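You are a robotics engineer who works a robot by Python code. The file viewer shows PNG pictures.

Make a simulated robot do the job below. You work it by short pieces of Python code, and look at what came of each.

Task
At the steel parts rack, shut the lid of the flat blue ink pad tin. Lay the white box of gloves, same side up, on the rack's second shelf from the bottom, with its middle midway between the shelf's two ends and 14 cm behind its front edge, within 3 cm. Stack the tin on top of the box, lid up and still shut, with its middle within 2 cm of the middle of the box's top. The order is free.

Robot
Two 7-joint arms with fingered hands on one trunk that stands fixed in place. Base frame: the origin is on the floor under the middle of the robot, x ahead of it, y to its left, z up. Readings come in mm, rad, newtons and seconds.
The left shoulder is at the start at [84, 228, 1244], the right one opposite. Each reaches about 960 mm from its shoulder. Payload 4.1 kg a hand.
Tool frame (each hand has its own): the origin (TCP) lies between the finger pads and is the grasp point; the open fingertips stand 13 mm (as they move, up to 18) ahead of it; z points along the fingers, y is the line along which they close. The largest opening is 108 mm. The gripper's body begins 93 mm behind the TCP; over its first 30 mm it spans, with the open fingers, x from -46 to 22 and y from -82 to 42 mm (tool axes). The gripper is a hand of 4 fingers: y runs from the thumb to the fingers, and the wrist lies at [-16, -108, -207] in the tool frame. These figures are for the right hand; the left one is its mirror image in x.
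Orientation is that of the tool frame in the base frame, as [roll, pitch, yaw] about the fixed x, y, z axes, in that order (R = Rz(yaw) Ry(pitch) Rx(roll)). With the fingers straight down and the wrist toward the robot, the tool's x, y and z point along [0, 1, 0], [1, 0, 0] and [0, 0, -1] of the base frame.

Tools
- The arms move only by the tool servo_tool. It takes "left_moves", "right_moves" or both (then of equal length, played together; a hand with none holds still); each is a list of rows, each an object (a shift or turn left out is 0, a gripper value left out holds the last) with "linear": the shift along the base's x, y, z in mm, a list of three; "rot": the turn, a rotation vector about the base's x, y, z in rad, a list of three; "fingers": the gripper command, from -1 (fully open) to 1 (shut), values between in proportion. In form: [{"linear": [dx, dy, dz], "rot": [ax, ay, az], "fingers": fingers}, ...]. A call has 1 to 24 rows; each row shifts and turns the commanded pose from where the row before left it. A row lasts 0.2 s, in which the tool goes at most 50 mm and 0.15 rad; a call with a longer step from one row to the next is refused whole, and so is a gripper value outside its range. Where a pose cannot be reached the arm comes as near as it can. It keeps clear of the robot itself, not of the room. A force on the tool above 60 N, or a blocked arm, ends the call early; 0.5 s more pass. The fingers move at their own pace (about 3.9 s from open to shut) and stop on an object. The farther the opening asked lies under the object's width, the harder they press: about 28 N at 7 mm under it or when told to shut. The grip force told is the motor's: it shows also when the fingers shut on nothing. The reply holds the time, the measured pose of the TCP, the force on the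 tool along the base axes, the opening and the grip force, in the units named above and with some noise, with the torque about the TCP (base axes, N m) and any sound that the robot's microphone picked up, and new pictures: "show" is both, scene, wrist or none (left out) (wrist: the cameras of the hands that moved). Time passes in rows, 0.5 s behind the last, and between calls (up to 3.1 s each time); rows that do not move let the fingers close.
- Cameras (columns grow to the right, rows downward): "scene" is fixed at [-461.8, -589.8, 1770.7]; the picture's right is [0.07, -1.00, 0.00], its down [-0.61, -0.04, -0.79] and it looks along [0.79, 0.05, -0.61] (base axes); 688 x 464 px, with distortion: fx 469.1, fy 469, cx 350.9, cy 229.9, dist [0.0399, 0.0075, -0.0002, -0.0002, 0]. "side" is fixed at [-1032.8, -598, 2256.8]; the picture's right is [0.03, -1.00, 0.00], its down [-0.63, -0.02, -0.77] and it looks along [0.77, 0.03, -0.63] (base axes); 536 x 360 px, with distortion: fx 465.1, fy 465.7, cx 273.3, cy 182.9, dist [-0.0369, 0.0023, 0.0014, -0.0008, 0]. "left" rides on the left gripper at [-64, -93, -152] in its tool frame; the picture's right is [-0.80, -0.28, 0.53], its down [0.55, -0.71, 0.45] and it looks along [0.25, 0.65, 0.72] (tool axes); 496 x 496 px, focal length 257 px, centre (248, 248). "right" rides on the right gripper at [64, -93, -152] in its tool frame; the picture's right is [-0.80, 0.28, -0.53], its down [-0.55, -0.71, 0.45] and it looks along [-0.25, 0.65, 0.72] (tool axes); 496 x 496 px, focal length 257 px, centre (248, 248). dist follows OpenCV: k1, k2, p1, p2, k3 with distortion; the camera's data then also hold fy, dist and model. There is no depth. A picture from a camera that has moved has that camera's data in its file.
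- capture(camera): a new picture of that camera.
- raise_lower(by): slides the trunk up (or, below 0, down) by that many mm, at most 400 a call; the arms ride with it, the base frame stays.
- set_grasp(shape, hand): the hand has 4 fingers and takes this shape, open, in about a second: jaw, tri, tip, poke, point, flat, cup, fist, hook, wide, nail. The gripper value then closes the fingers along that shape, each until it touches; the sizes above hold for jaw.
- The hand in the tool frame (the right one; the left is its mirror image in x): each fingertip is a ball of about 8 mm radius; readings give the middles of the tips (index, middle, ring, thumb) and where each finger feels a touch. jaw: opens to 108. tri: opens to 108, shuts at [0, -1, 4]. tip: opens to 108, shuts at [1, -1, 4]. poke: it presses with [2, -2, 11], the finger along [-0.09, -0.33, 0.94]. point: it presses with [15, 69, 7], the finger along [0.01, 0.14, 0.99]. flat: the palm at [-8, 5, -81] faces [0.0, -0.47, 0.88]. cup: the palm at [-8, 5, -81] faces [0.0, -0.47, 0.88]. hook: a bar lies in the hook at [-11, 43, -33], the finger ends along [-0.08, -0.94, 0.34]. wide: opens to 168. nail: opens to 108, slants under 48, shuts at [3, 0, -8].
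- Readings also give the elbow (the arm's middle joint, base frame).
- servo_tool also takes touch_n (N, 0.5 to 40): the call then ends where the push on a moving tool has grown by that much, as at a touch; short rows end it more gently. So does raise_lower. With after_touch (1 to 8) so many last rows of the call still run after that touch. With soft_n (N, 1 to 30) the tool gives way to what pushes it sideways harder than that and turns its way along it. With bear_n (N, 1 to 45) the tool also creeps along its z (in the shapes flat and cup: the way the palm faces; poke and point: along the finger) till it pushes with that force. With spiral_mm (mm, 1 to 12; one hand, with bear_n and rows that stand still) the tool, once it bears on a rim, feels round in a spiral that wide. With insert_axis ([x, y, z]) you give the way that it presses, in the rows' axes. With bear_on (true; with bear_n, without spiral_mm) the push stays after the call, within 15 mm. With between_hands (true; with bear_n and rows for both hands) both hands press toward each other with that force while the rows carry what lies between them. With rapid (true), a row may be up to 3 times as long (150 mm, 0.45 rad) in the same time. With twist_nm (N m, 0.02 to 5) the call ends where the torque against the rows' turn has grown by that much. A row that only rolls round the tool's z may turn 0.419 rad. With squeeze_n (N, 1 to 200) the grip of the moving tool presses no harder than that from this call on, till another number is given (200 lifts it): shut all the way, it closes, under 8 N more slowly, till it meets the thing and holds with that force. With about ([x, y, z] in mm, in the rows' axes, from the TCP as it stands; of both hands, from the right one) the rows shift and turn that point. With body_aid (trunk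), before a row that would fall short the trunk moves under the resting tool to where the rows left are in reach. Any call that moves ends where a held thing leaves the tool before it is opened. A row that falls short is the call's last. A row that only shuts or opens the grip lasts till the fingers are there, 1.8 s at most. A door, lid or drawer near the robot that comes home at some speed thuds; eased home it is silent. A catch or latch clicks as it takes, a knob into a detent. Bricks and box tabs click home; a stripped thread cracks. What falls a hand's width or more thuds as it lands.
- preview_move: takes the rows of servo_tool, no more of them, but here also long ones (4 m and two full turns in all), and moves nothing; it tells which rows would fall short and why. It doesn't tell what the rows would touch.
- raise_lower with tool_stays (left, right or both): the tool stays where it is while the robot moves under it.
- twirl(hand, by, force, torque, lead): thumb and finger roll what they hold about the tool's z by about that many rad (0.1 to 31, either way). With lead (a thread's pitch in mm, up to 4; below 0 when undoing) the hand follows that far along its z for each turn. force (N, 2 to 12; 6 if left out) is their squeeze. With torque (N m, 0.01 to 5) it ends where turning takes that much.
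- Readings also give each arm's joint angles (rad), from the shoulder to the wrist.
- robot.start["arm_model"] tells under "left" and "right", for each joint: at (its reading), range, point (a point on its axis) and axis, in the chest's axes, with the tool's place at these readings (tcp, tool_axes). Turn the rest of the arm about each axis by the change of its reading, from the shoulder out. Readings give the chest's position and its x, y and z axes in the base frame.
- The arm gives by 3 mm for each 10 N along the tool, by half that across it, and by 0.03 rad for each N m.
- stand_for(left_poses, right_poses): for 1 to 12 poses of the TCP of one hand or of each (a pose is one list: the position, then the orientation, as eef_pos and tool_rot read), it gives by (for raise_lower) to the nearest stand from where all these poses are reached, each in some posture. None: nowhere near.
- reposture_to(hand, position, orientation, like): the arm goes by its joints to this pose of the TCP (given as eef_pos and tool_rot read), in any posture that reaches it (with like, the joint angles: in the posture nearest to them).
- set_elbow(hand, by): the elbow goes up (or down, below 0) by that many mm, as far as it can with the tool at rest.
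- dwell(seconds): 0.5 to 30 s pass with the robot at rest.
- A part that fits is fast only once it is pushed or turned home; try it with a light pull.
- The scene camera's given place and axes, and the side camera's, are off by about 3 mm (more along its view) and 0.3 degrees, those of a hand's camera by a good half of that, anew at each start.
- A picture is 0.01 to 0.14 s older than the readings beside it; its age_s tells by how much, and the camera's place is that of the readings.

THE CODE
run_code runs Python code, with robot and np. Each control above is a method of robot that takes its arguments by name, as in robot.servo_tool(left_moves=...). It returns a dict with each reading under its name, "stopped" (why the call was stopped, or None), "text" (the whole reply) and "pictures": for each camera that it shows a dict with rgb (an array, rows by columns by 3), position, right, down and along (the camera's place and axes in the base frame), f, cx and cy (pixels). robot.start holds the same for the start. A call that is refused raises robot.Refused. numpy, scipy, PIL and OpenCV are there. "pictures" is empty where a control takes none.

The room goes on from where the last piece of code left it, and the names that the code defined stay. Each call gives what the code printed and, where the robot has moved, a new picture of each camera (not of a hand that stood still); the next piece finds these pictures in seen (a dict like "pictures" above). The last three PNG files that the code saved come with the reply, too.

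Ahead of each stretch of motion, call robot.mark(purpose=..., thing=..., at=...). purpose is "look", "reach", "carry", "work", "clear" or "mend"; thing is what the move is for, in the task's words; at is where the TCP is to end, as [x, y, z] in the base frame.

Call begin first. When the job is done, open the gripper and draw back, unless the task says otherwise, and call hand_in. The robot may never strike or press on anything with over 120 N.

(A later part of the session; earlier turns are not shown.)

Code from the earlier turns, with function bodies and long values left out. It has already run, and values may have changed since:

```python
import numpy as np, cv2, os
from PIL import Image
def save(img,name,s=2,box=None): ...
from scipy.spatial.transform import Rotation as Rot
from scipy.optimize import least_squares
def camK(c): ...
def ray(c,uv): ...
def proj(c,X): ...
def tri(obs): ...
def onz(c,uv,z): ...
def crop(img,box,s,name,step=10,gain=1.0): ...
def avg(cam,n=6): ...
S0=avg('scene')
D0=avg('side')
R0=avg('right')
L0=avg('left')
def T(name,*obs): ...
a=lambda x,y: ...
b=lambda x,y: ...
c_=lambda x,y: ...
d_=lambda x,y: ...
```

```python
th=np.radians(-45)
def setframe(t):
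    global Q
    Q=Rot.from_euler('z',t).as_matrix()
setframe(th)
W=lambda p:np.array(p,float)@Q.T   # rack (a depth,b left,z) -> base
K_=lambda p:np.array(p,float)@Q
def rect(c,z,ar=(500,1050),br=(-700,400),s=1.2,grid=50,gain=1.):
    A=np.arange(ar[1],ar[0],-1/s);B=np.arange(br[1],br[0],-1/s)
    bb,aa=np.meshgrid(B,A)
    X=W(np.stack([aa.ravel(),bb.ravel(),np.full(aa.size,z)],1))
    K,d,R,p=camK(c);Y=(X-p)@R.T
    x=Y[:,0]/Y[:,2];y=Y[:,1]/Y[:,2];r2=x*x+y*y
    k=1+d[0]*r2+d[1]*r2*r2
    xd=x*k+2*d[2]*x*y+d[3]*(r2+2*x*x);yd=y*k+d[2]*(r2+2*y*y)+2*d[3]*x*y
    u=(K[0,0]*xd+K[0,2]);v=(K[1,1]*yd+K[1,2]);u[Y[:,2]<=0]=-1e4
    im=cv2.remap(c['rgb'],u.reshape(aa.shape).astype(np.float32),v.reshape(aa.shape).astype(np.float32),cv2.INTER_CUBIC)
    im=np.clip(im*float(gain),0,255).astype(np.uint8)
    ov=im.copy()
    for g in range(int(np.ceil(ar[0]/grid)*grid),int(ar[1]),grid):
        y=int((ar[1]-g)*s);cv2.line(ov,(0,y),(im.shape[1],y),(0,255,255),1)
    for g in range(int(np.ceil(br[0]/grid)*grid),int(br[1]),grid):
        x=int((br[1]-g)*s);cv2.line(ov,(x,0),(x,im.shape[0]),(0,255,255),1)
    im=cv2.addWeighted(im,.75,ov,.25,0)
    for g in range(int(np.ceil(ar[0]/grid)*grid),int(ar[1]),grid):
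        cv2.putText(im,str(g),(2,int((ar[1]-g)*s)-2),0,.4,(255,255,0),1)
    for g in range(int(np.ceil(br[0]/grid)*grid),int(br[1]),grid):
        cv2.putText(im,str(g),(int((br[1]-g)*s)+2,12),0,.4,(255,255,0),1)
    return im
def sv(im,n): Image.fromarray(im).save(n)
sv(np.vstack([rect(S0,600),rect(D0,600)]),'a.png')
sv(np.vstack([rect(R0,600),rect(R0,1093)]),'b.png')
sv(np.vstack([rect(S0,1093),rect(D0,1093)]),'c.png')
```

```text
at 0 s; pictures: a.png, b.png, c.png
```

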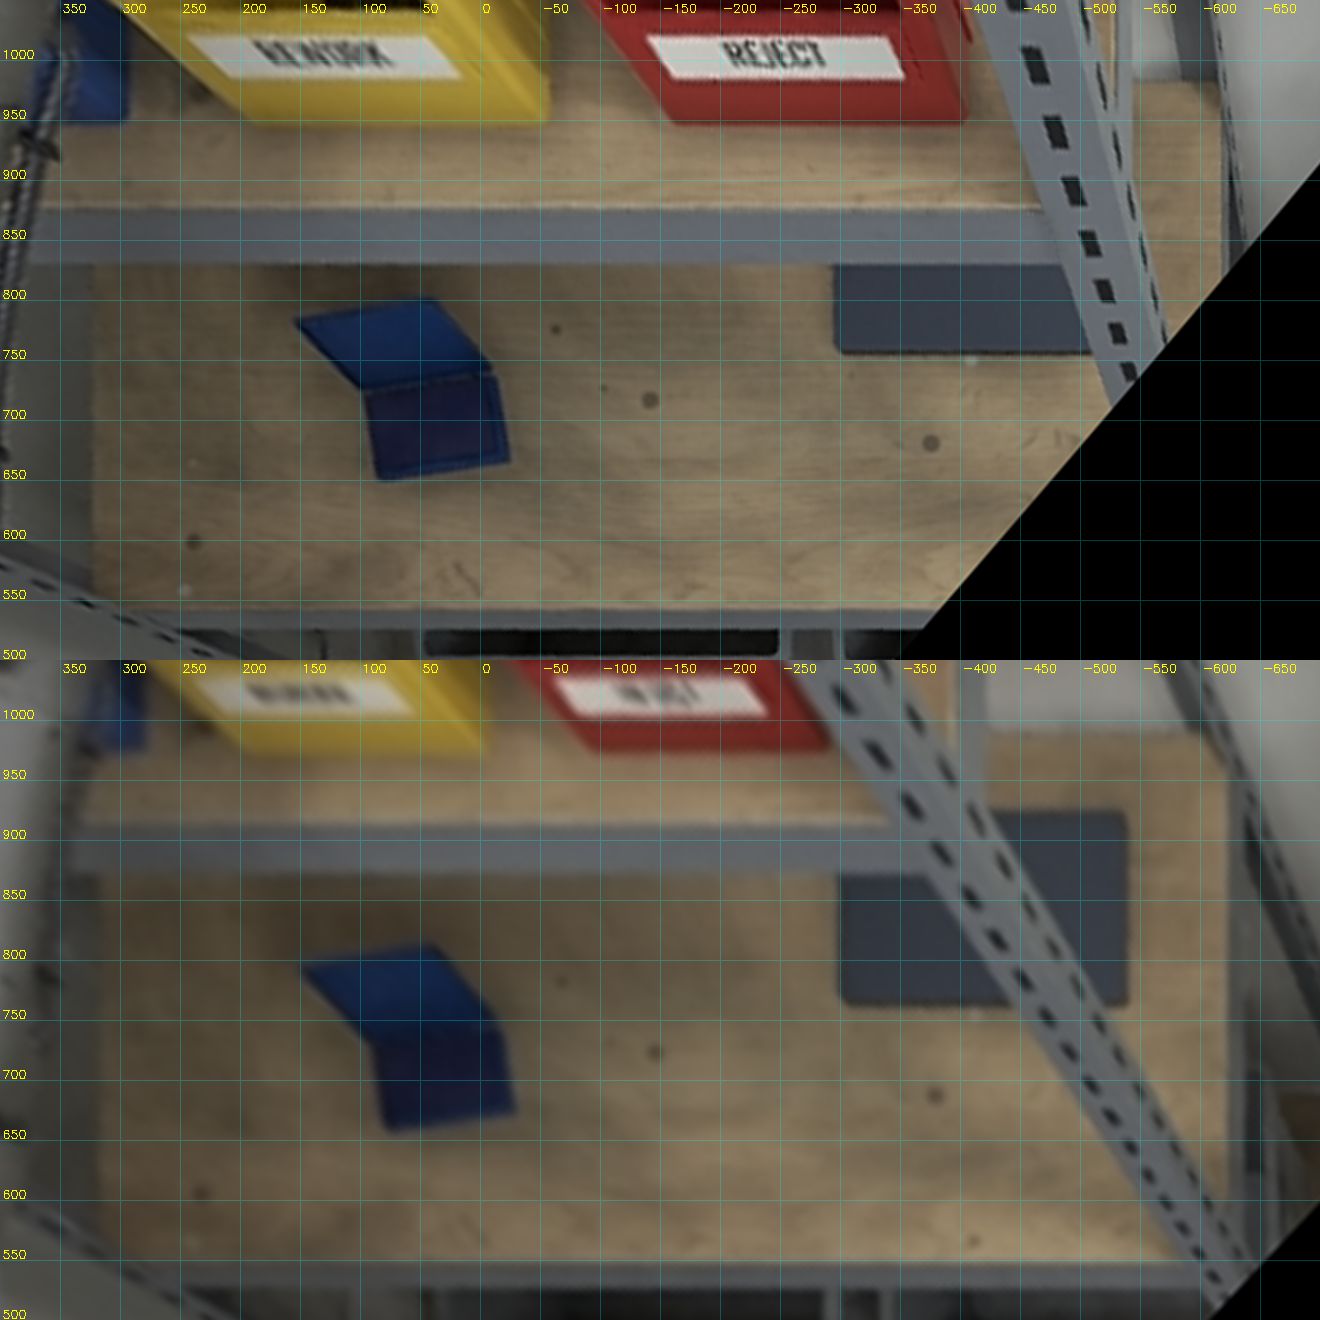

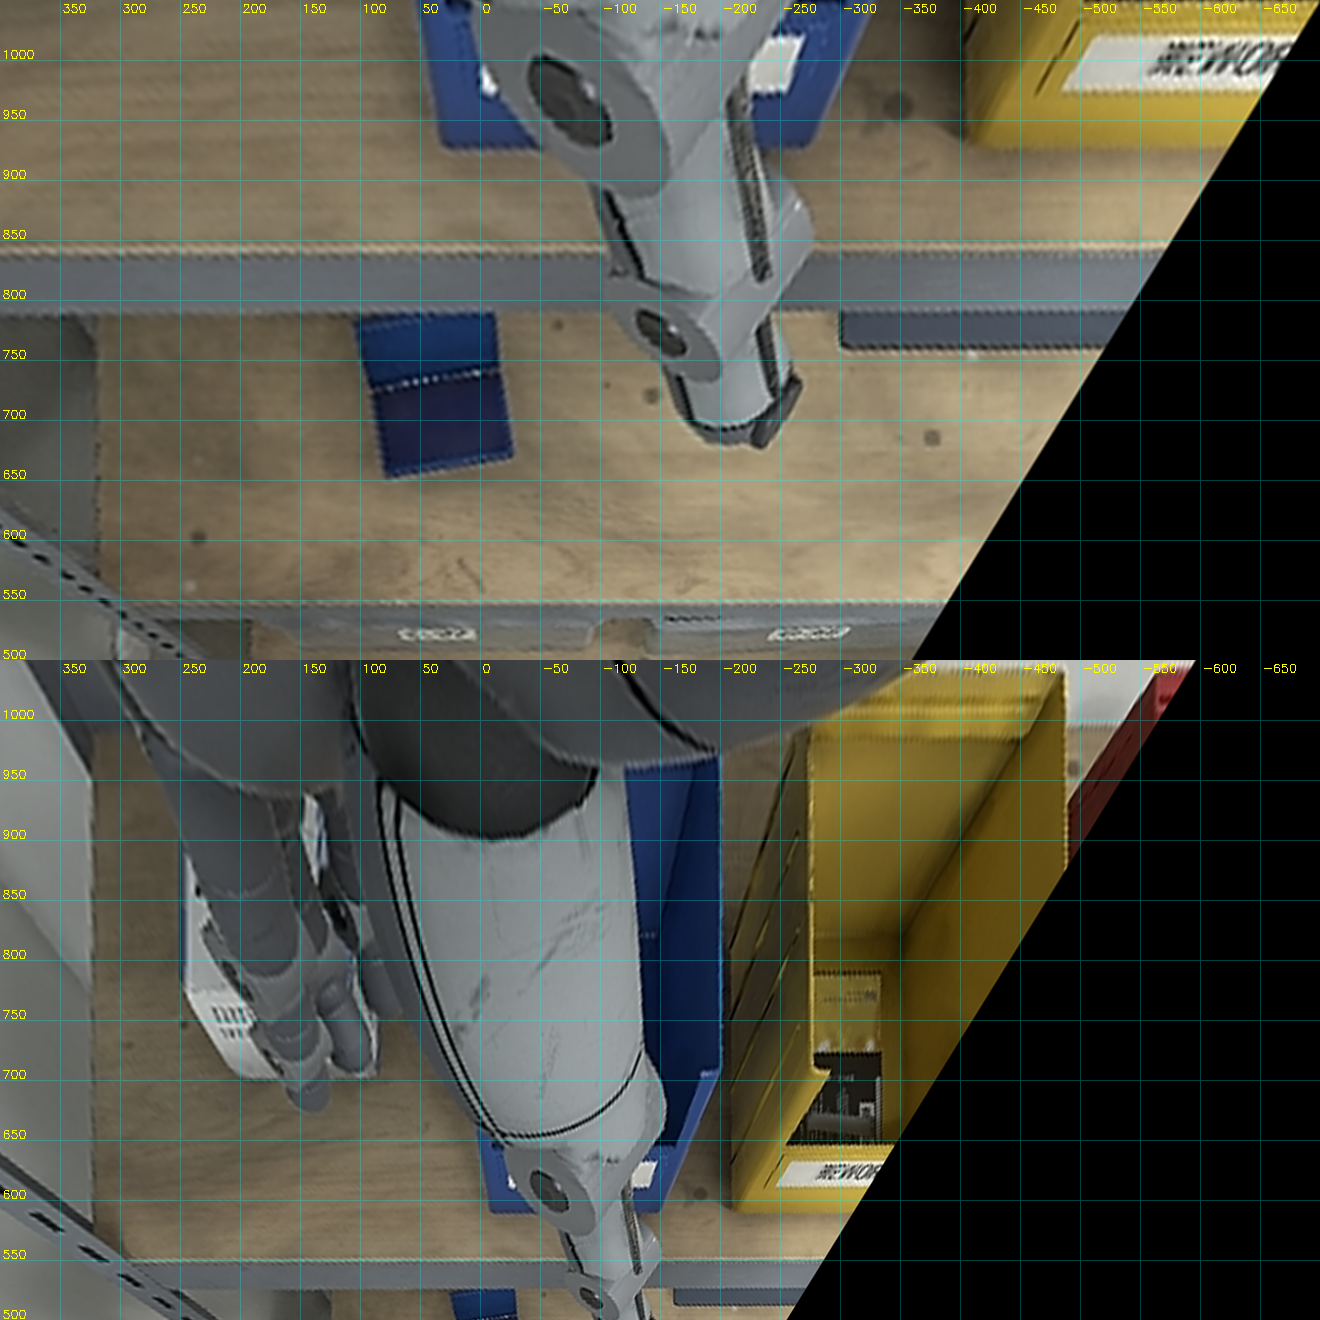

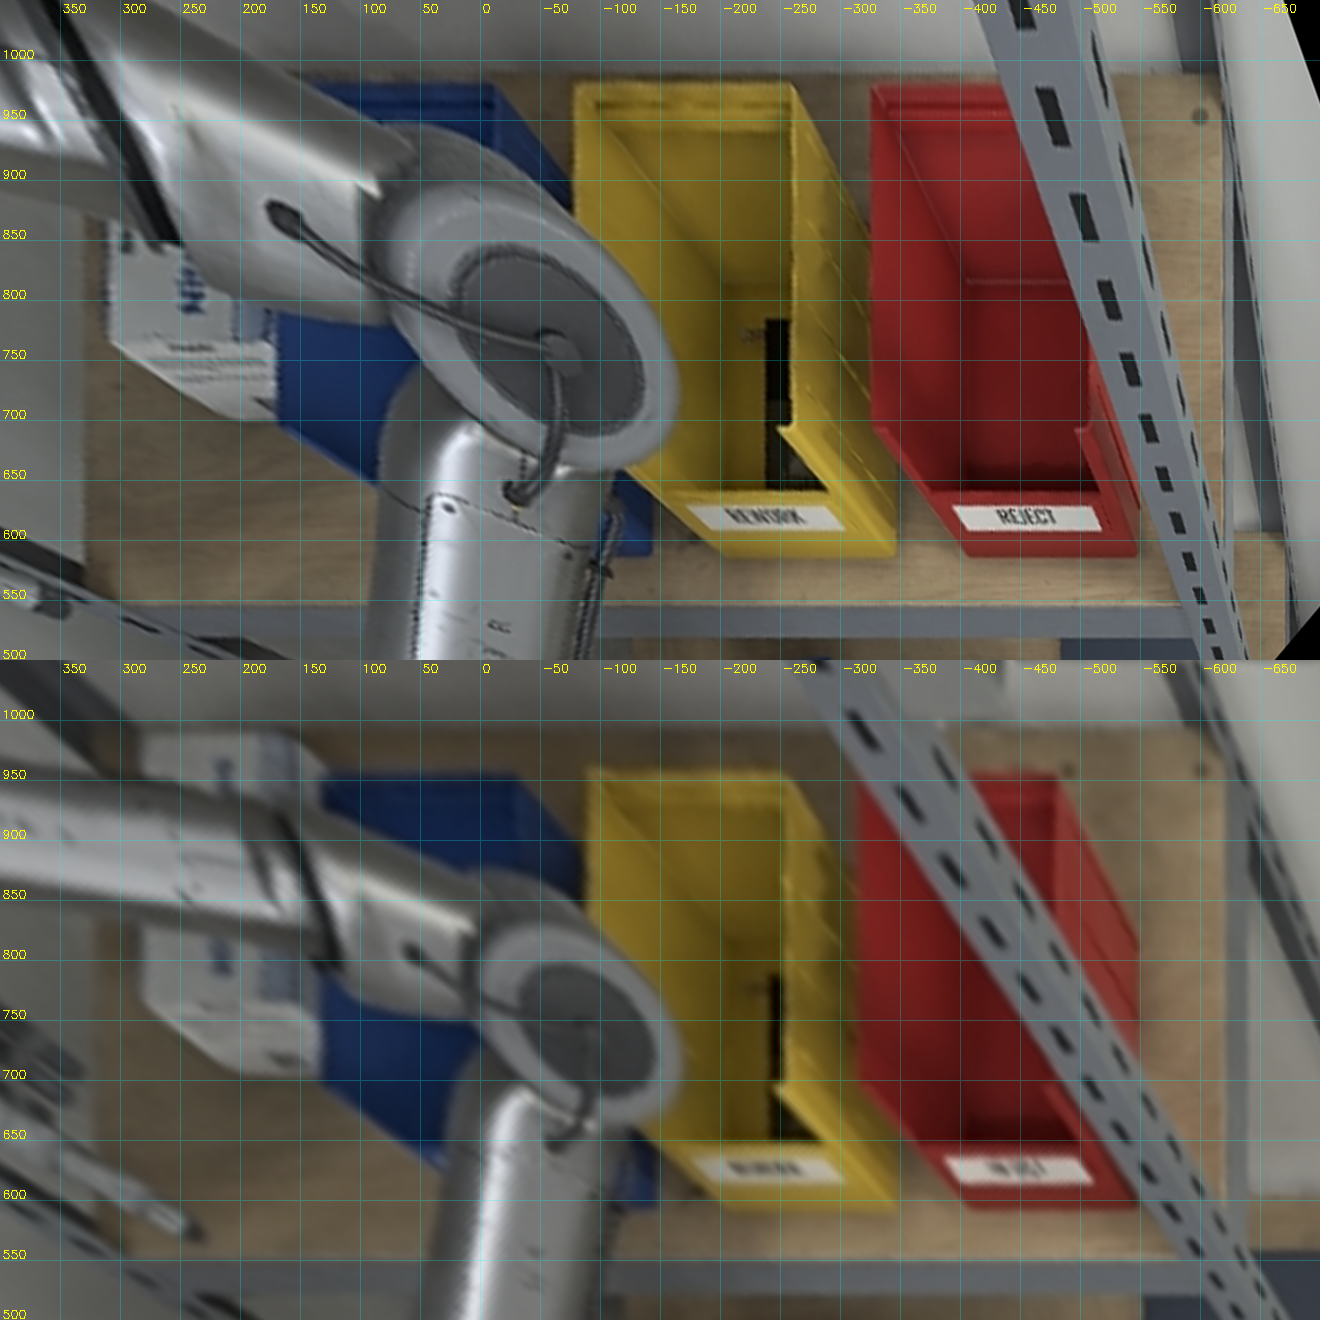

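```python
crop(S0['rgb'],(275,130,355,205),12,'a.png')
crop(R0['rgb'],(235,185,335,275),10,'b.png')
crop(D0['rgb'],(222,105,302,165),14,'c.png')
```

```text
at 0 s; pictures: a.png, b.png, c.png
```

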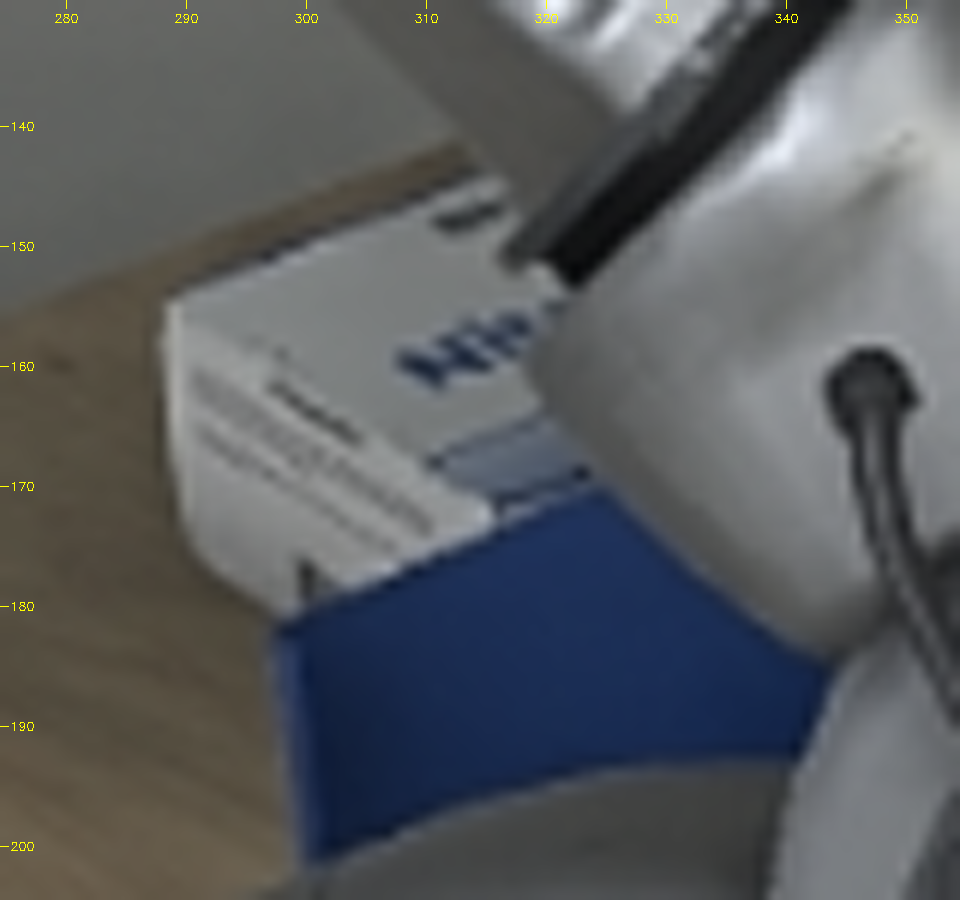

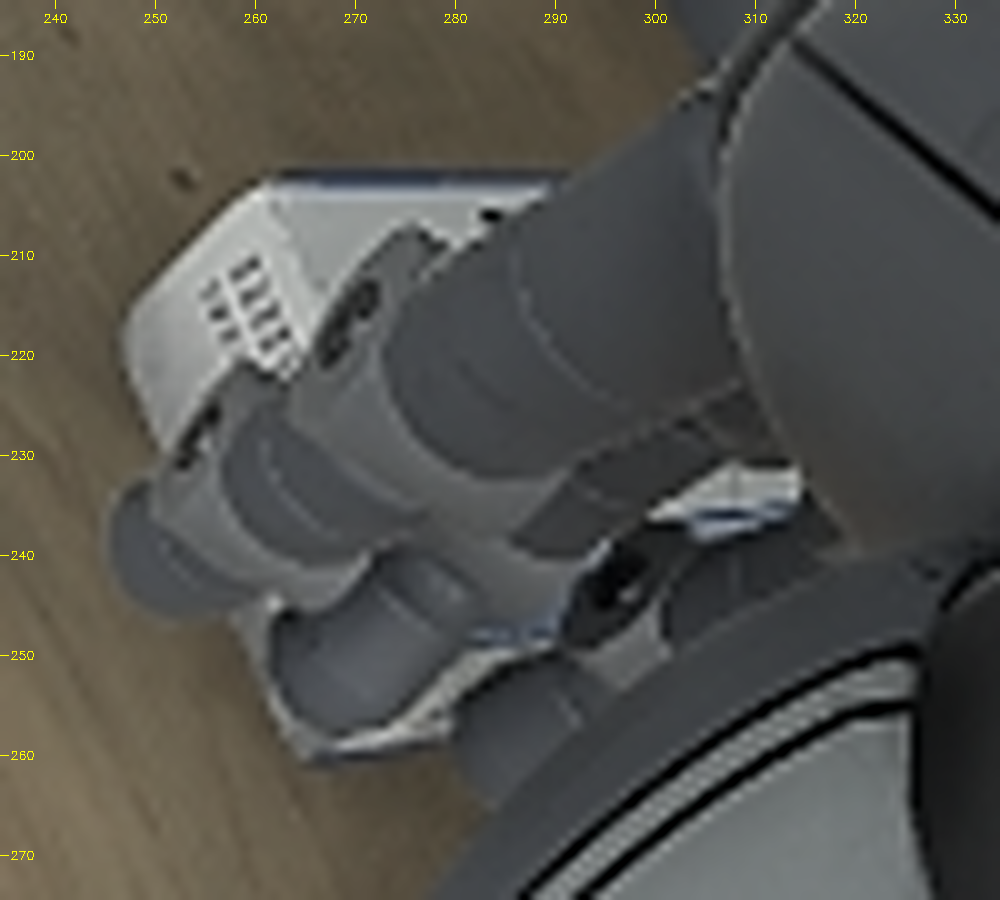

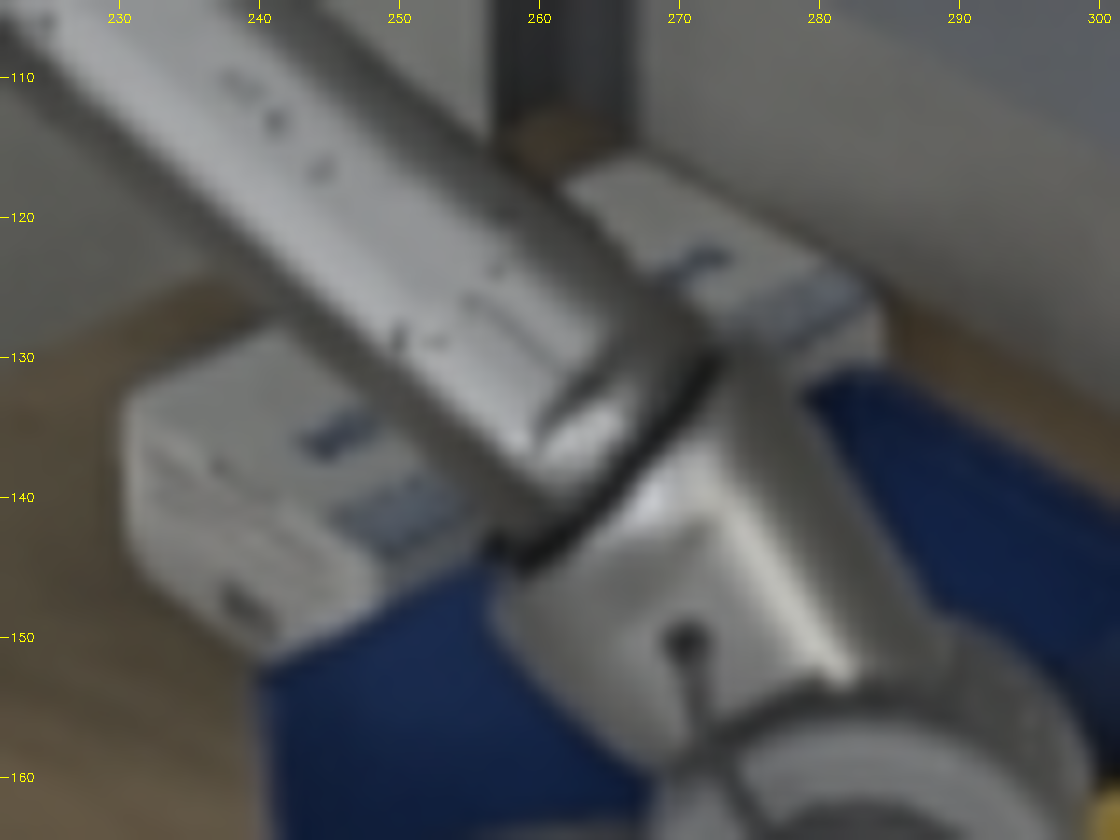

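```python
def TK(name,*obs):
    X,f=tri(obs);print(name,K_(X).round(1),f.round(1));return K_(X)
TK('box FL top',(S0,(288.8,154.7)),(R0,(261,202.5)),(D0,(230.7,133)))
TK('box FL bot',(S0,(290.5,175.5)),(R0,(246.5,217)),(D0,(231.3,146)))
TK('box FR top',(S0,(315.5,172.3)),(D0,(248.5,145.5)),(R0,(281,250)))
for p in [(266,115.3),(283.5,125),(248.5,145.5),(230.7,133)]: print(K_(onz(D0,p,1165)))
print(K_(onz(R0,(265,261),1093)))
print(K_(onz(S0,(315.5,172.3),1165)))
TK('bin FL top',(S0,(298,182)),(D0,(240,152.5)))
TK('yellow FR top',(S0,a(632,390)),(D0,d_(912,590)))
TK('yellow BR top',(S0,a(878,242)),(D0,d_(1045,505)),(R0,(1121/2.5,1122/2.5)))
# top shelf
def ona(c,uv,av,ax=0):
    p,v=ray(c,uv);p=K_(p);v=K_(v);return p+v*(av-p[ax])/v[ax]
print('top shelf edge',ona(S0,(500,75.5),548),ona(S0,(500,110),546),ona(D0,d_(800,258),548),ona(D0,d_(800,290),546))
print('3rd beam',ona(S0,a(600,585),548),ona(S0,a(600,640),546))
print('2nd beam',ona(S0,a(300,712),548),ona(S0,a(300,748),546))
print('post L',ona(L0,c_(314,997),546),ona(L0,c_(242,1025),546),ona(L0,(316,1),546),ona(L0,(218,1),546))
print('post R',ona(S0,a(1100,280),546),ona(S0,a(1205,280),546))
print('left wall',K_(onz(R0,(2,298),0)),K_(onz(R0,(110,281),0)),K_(onz(S0,(150,440),0)),K_(onz(L0,c_(160,1430),0)))
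print('L',K_(robot.start['left_eef_pos']),'R',K_(robot.start['right_eef_pos']))
print('shoulders',K_([84,228,1244]),K_([84,-228,1244]))
for n,p in dict(FL=[513.2,-402.8,604],FR=[451.9,-491,603],HL=[570.8,-444.5,612],HR=[508.5,-531.6,610],TL=[586.7,-455.8,681]).items(): print(n,K_(p))
```

```text
box FL top [ 698.6  199.9 1161.6] [ 0.7  0.1  0.1  0.1 -1.3 -0.2]
box FL bot [ 699.6  201.4 1097. ] [ 0.9 -0.1 -0.5  0.4 -1.1 -0.9]
box FR top [ 696.7   81.9 1160.1] [ 0.7  0.6 -1.5 -0.7  0.2  0. ]
[ 906.915  195.241 1165.   ]
[ 907.973   82.786 1165.   ]
[ 693.735   68.142 1165.   ]
[ 699.144  190.917 1165.   ]
[ 705.109   85.41  1093.   ]
[ 692.198   78.669 1165.   ]
bin FL top [ 562.4  -36.2 1245. ] [ 0.4 -0.4 -0.7  0.7]
yellow FR top [ 701.1 -244.6 1083.6] [-0.   0.1  0.  -0.2]
yellow BR top [ 812.  -351.1 1221.8] [ 0.4  0.2 -0.7 -0.   0.1 -0.1]
top shelf edge [ 548.    -466.901 1587.83 ] [ 546.    -476.782 1552.214] [ 548.    -206.348 1593.007] [ 546.    -208.045 1558.064]
3rd beam [ 548.    -360.079 1086.808] [ 546.    -366.025 1040.513]
2nd beam [548.     15.214 567.553] [546.     19.419 504.313]
post L [ 546.     289.181 1112.45 ] [ 546.     324.45  1031.226] [ 546.     288.278 1537.95 ] [ 546.     327.27  1555.068]
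post R [ 546.    -585.541 1455.229] [ 546.    -618.394 1473.819]
left wall [161.797 485.238   0.   ] [597.716 477.406   0.   ] [136.112 487.525   0.   ] [263.015 486.      0.   ]
L [ 443.922  346.058 1427.9  ] R [ 413.162  -22.981 1362.5  ]
shoulders [-101.823  220.617 1244.   ] [ 220.617 -101.823 1244.   ]
FL [647.71   78.065 604.   ]
FR [666.731 -27.648 603.   ]
HL [717.926  89.308 612.   ]
HR [735.462 -16.334 610.   ]
TL [737.159  92.56  681.   ]
at 0 s; pictures: none, as the robot has not moved
```

```python
AM=robot.start['arm_model']
last=robot.start
def fk(q,hand='right',chest=None,axes=None):
    m=AM[hand];R=np.eye(3);t=np.zeros(3);pts=[];axs=[]
    for i in range(7):
        p=np.array(m['point'][i]);ax=np.array(m['axis'][i]);ax=ax/np.linalg.norm(ax)
        pts.append(R@p+t);axs.append(R@ax)
        Ri=Rot.from_rotvec(ax*(q[i]-m['at'][i])).as_matrix()
        t=R@(p-Ri@p)+t;R=R@Ri
    pts.append(R@np.array(m['tcp'])+t)
    Rt=R@np.array(m['tool_axes']).T
    C=np.array(last['chest position'] if chest is None else chest);A=np.array(last['chest axes']).T
    return np.array(pts)@A.T+C,A@Rt,np.array(axs)@A.T
pts,Rt,axs=fk(last['right_joint angles'])
print(K_(pts));print(np.linalg.norm(np.diff(pts,axis=0),axis=1), np.linalg.norm(pts[3]-pts[1]),np.linalg.norm(pts[5]-pts[3]))
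def toolR(yaw,tilt_x=0,tilt_b=0):
    # tool y points at heading yaw (rack frame), z down; tilt_x about tool x; tilt_b: z leans toward +a
    y=np.array([np.cos(np.radians(yaw)),np.sin(np.radians(yaw)),0]);z=np.array([0,0,-1.]);x=np.cross(y,z)
    R=np.stack([x,y,z],1)@Rot.from_euler('x',tilt_x,degrees=True).as_matrix()
    R=Rot.from_euler('y',-tilt_b,degrees=True).as_matrix()@R
    return Q@R
def cur(hand='right'):
    return np.array(last[hand+'_eef_pos']),Rot.from_euler('xyz',last[hand+'_tool_rot']).as_matrix()
def longrows(p0,R0_,wps):
    rows=[]
    for p,R in wps:
        rows.append(dict(linear=(p-p0).tolist(),rot=Rot.from_matrix(R@R0_.T).as_rotvec().tolist()));p0,R0_=p,R
    return rows
p0,Rc=cur()
r=robot.preview_move(right_moves=longrows(p0,Rc,[(W([620,120,1250]),toolR(90)),(W([803,142,1220]),toolR(90)),(W([803,142,1136]),toolR(90))]))
print(r)
crop(S0['rgb'],(100,0,300,190),6,'a.png',20,1.3)
crop(D0['rgb'],(100,10,240,165),7,'b.png',20,1.3)
```

```text
[[ 167.176  -67.001 1208.626]
 [ 229.686  -98.862 1230.664]
 [ 312.695 -170.507 1264.953]
 [ 505.915 -324.305 1373.658]
 [ 485.317 -262.604 1462.674]
 [ 343.308 -112.212 1571.638]
 [ 366.739  -88.674 1527.771]
 [ 408.669  -23.731 1364.944]]
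[ 73.541 114.888 269.823 110.251 233.789  55.021 180.245] 384.1535016167194 332.5963321292407
{'stopped': None, 'text': 'right hand would fall short: row 1, 2, 3 (row 1: joint 6, 7 at its end (1 is at the shoulder); short by 67.0 mm and 0.175 rad; another posture of the arm reaches the last pose; with body_aid the robot looks for a place from which the rows are in reach)\nright fingertips at the last pose, as now bent (base frame): [[703.0, -416.0, 1133.0], [717.0, -429.0, 1133.0], [730.0, -442.0, 1137.0], [628.0, -514.0, 1135.0]]', 'right hand would fall short': 'row 1, 2, 3 (row 1: joint 6, 7 at its end (1 is at the shoulder); short by 67.0 mm and 0.175 rad; another posture of the arm reaches the last pose; with body_aid the robot looks for a place from which the rows are in reach)', 'right fingertips at the last pose, as now bent (base frame)': [[703.0, -416.0, 1133.0], [717.0, -429.0, 1133.0], [730.0, -442.0, 1137.0], [628.0, -514.0, 1135.0]], 'pictures': {}}
at 0 s; pictures: scene, side, a.png, b.png
```

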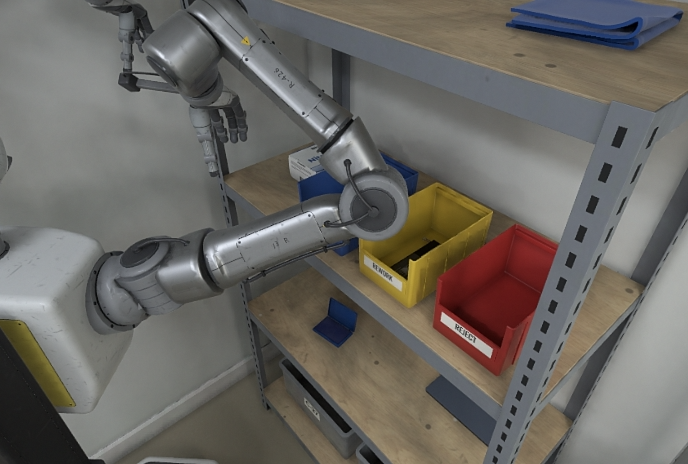

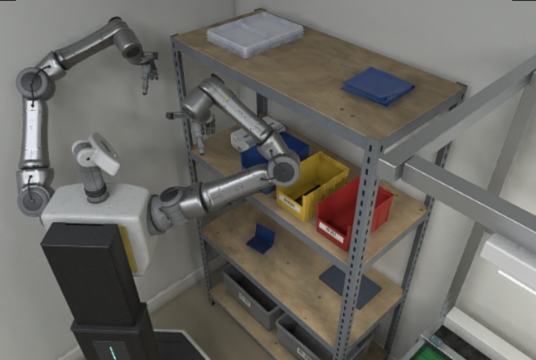

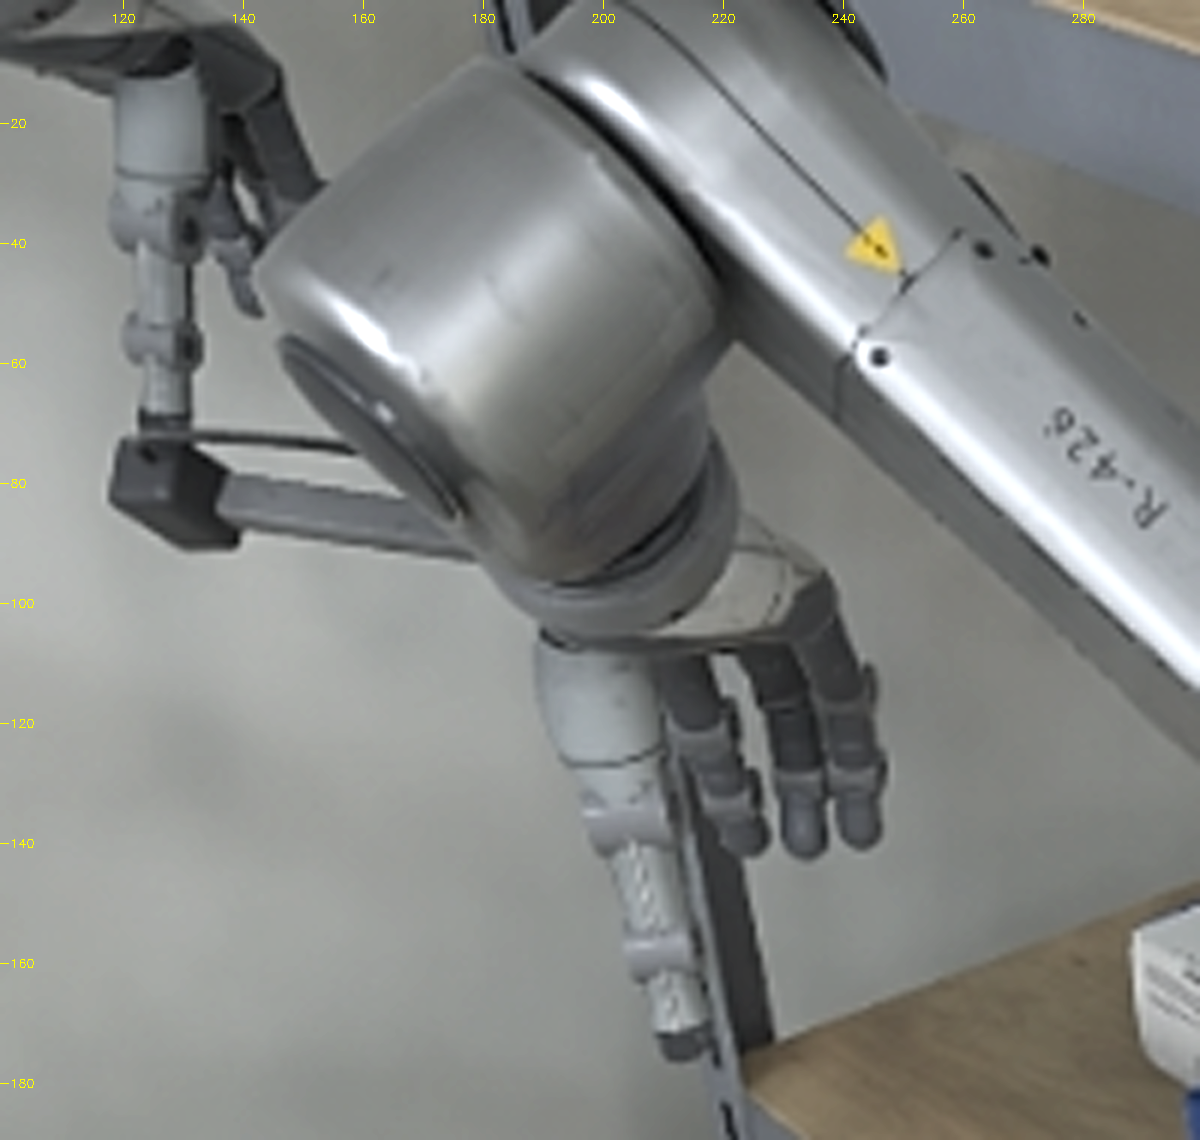

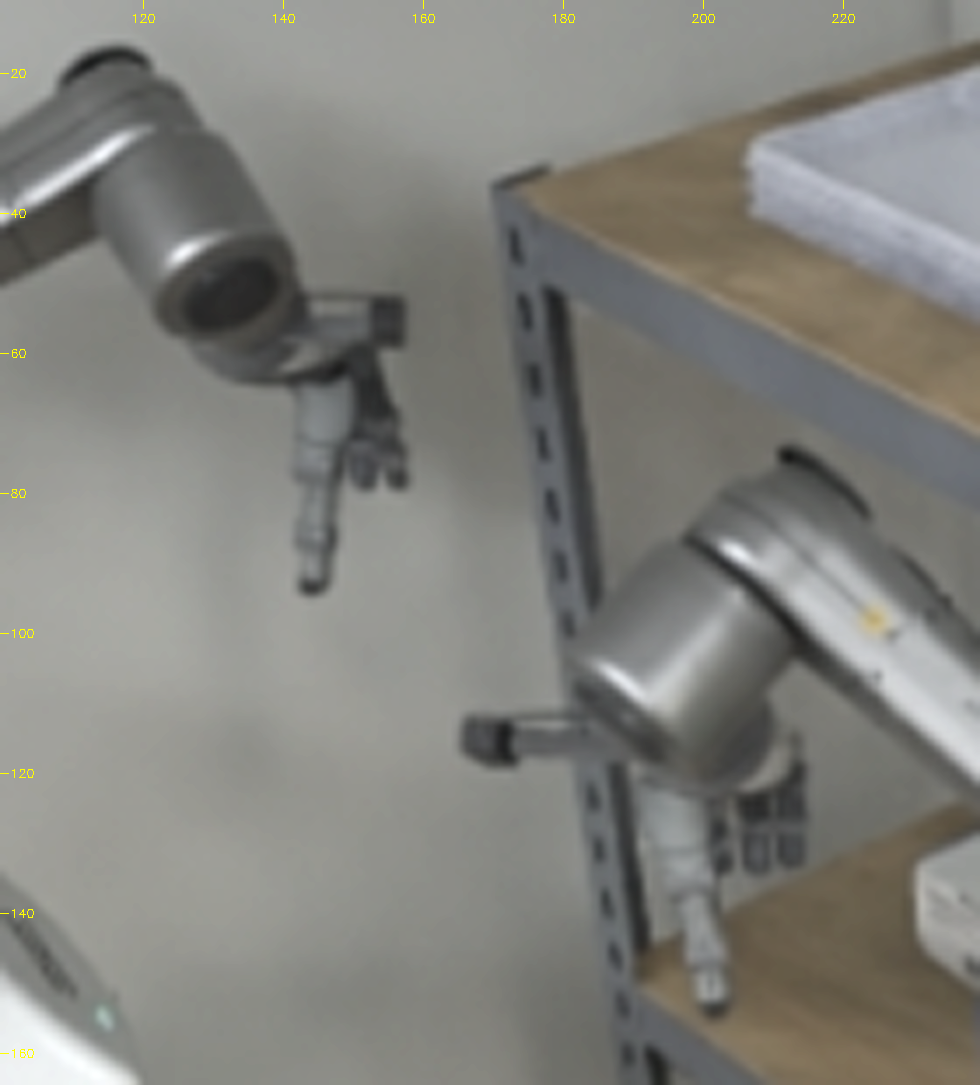

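```python
def caps(q,hand='right',chest=None):
    pts,Rt,ax=fk(q,hand,chest)
    sh,el,p5,wr,tcp=pts[1],pts[3],pts[4],pts[5],pts[7]
    sg=-1 if hand=='right' else 1
    m=1 if hand=='right' else -1
    a6=ax[5]*sg
    t=lambda v:tcp+Rt@(np.array(v)*[m,1,1])
    return [('upper',sh,el,52),('elbow',el-ax[3]*35,el+ax[3]*35,55),('fore0',el,p5,45),('fore',p5+a6*25,wr+a6*68,42),('wrist',wr-a6*25,wr+a6*70,52),
            ('hand',wr,t([-13,-5,-100]),45),('cam',t([0,-85,-160]),t([64,-96,-158]),20)]
def drawcaps(c,cs,s=2):
    im=cv2.resize(c['rgb'],None,fx=s,fy=s,interpolation=cv2.INTER_CUBIC).copy()
    for n,p,q,r in cs:
        for f in np.linspace(0,1,5):
            X=p+(q-p)*f;uv=proj(c,X)[0];z=(X-c['position'])@c['along']
            cv2.circle(im,tuple(((uv+.5)*s).astype(int).tolist()),int(r*c['f']/z*s),(0,255,0),1)
    return im
cs=caps(last['right_joint angles'])+caps(last['left_joint angles'],'left')
sv(drawcaps(S0,cs),'a.png');sv(drawcaps(D0,cs,3),'b.png')
```

```text
at 0 s; pictures: a.png, b.png
```

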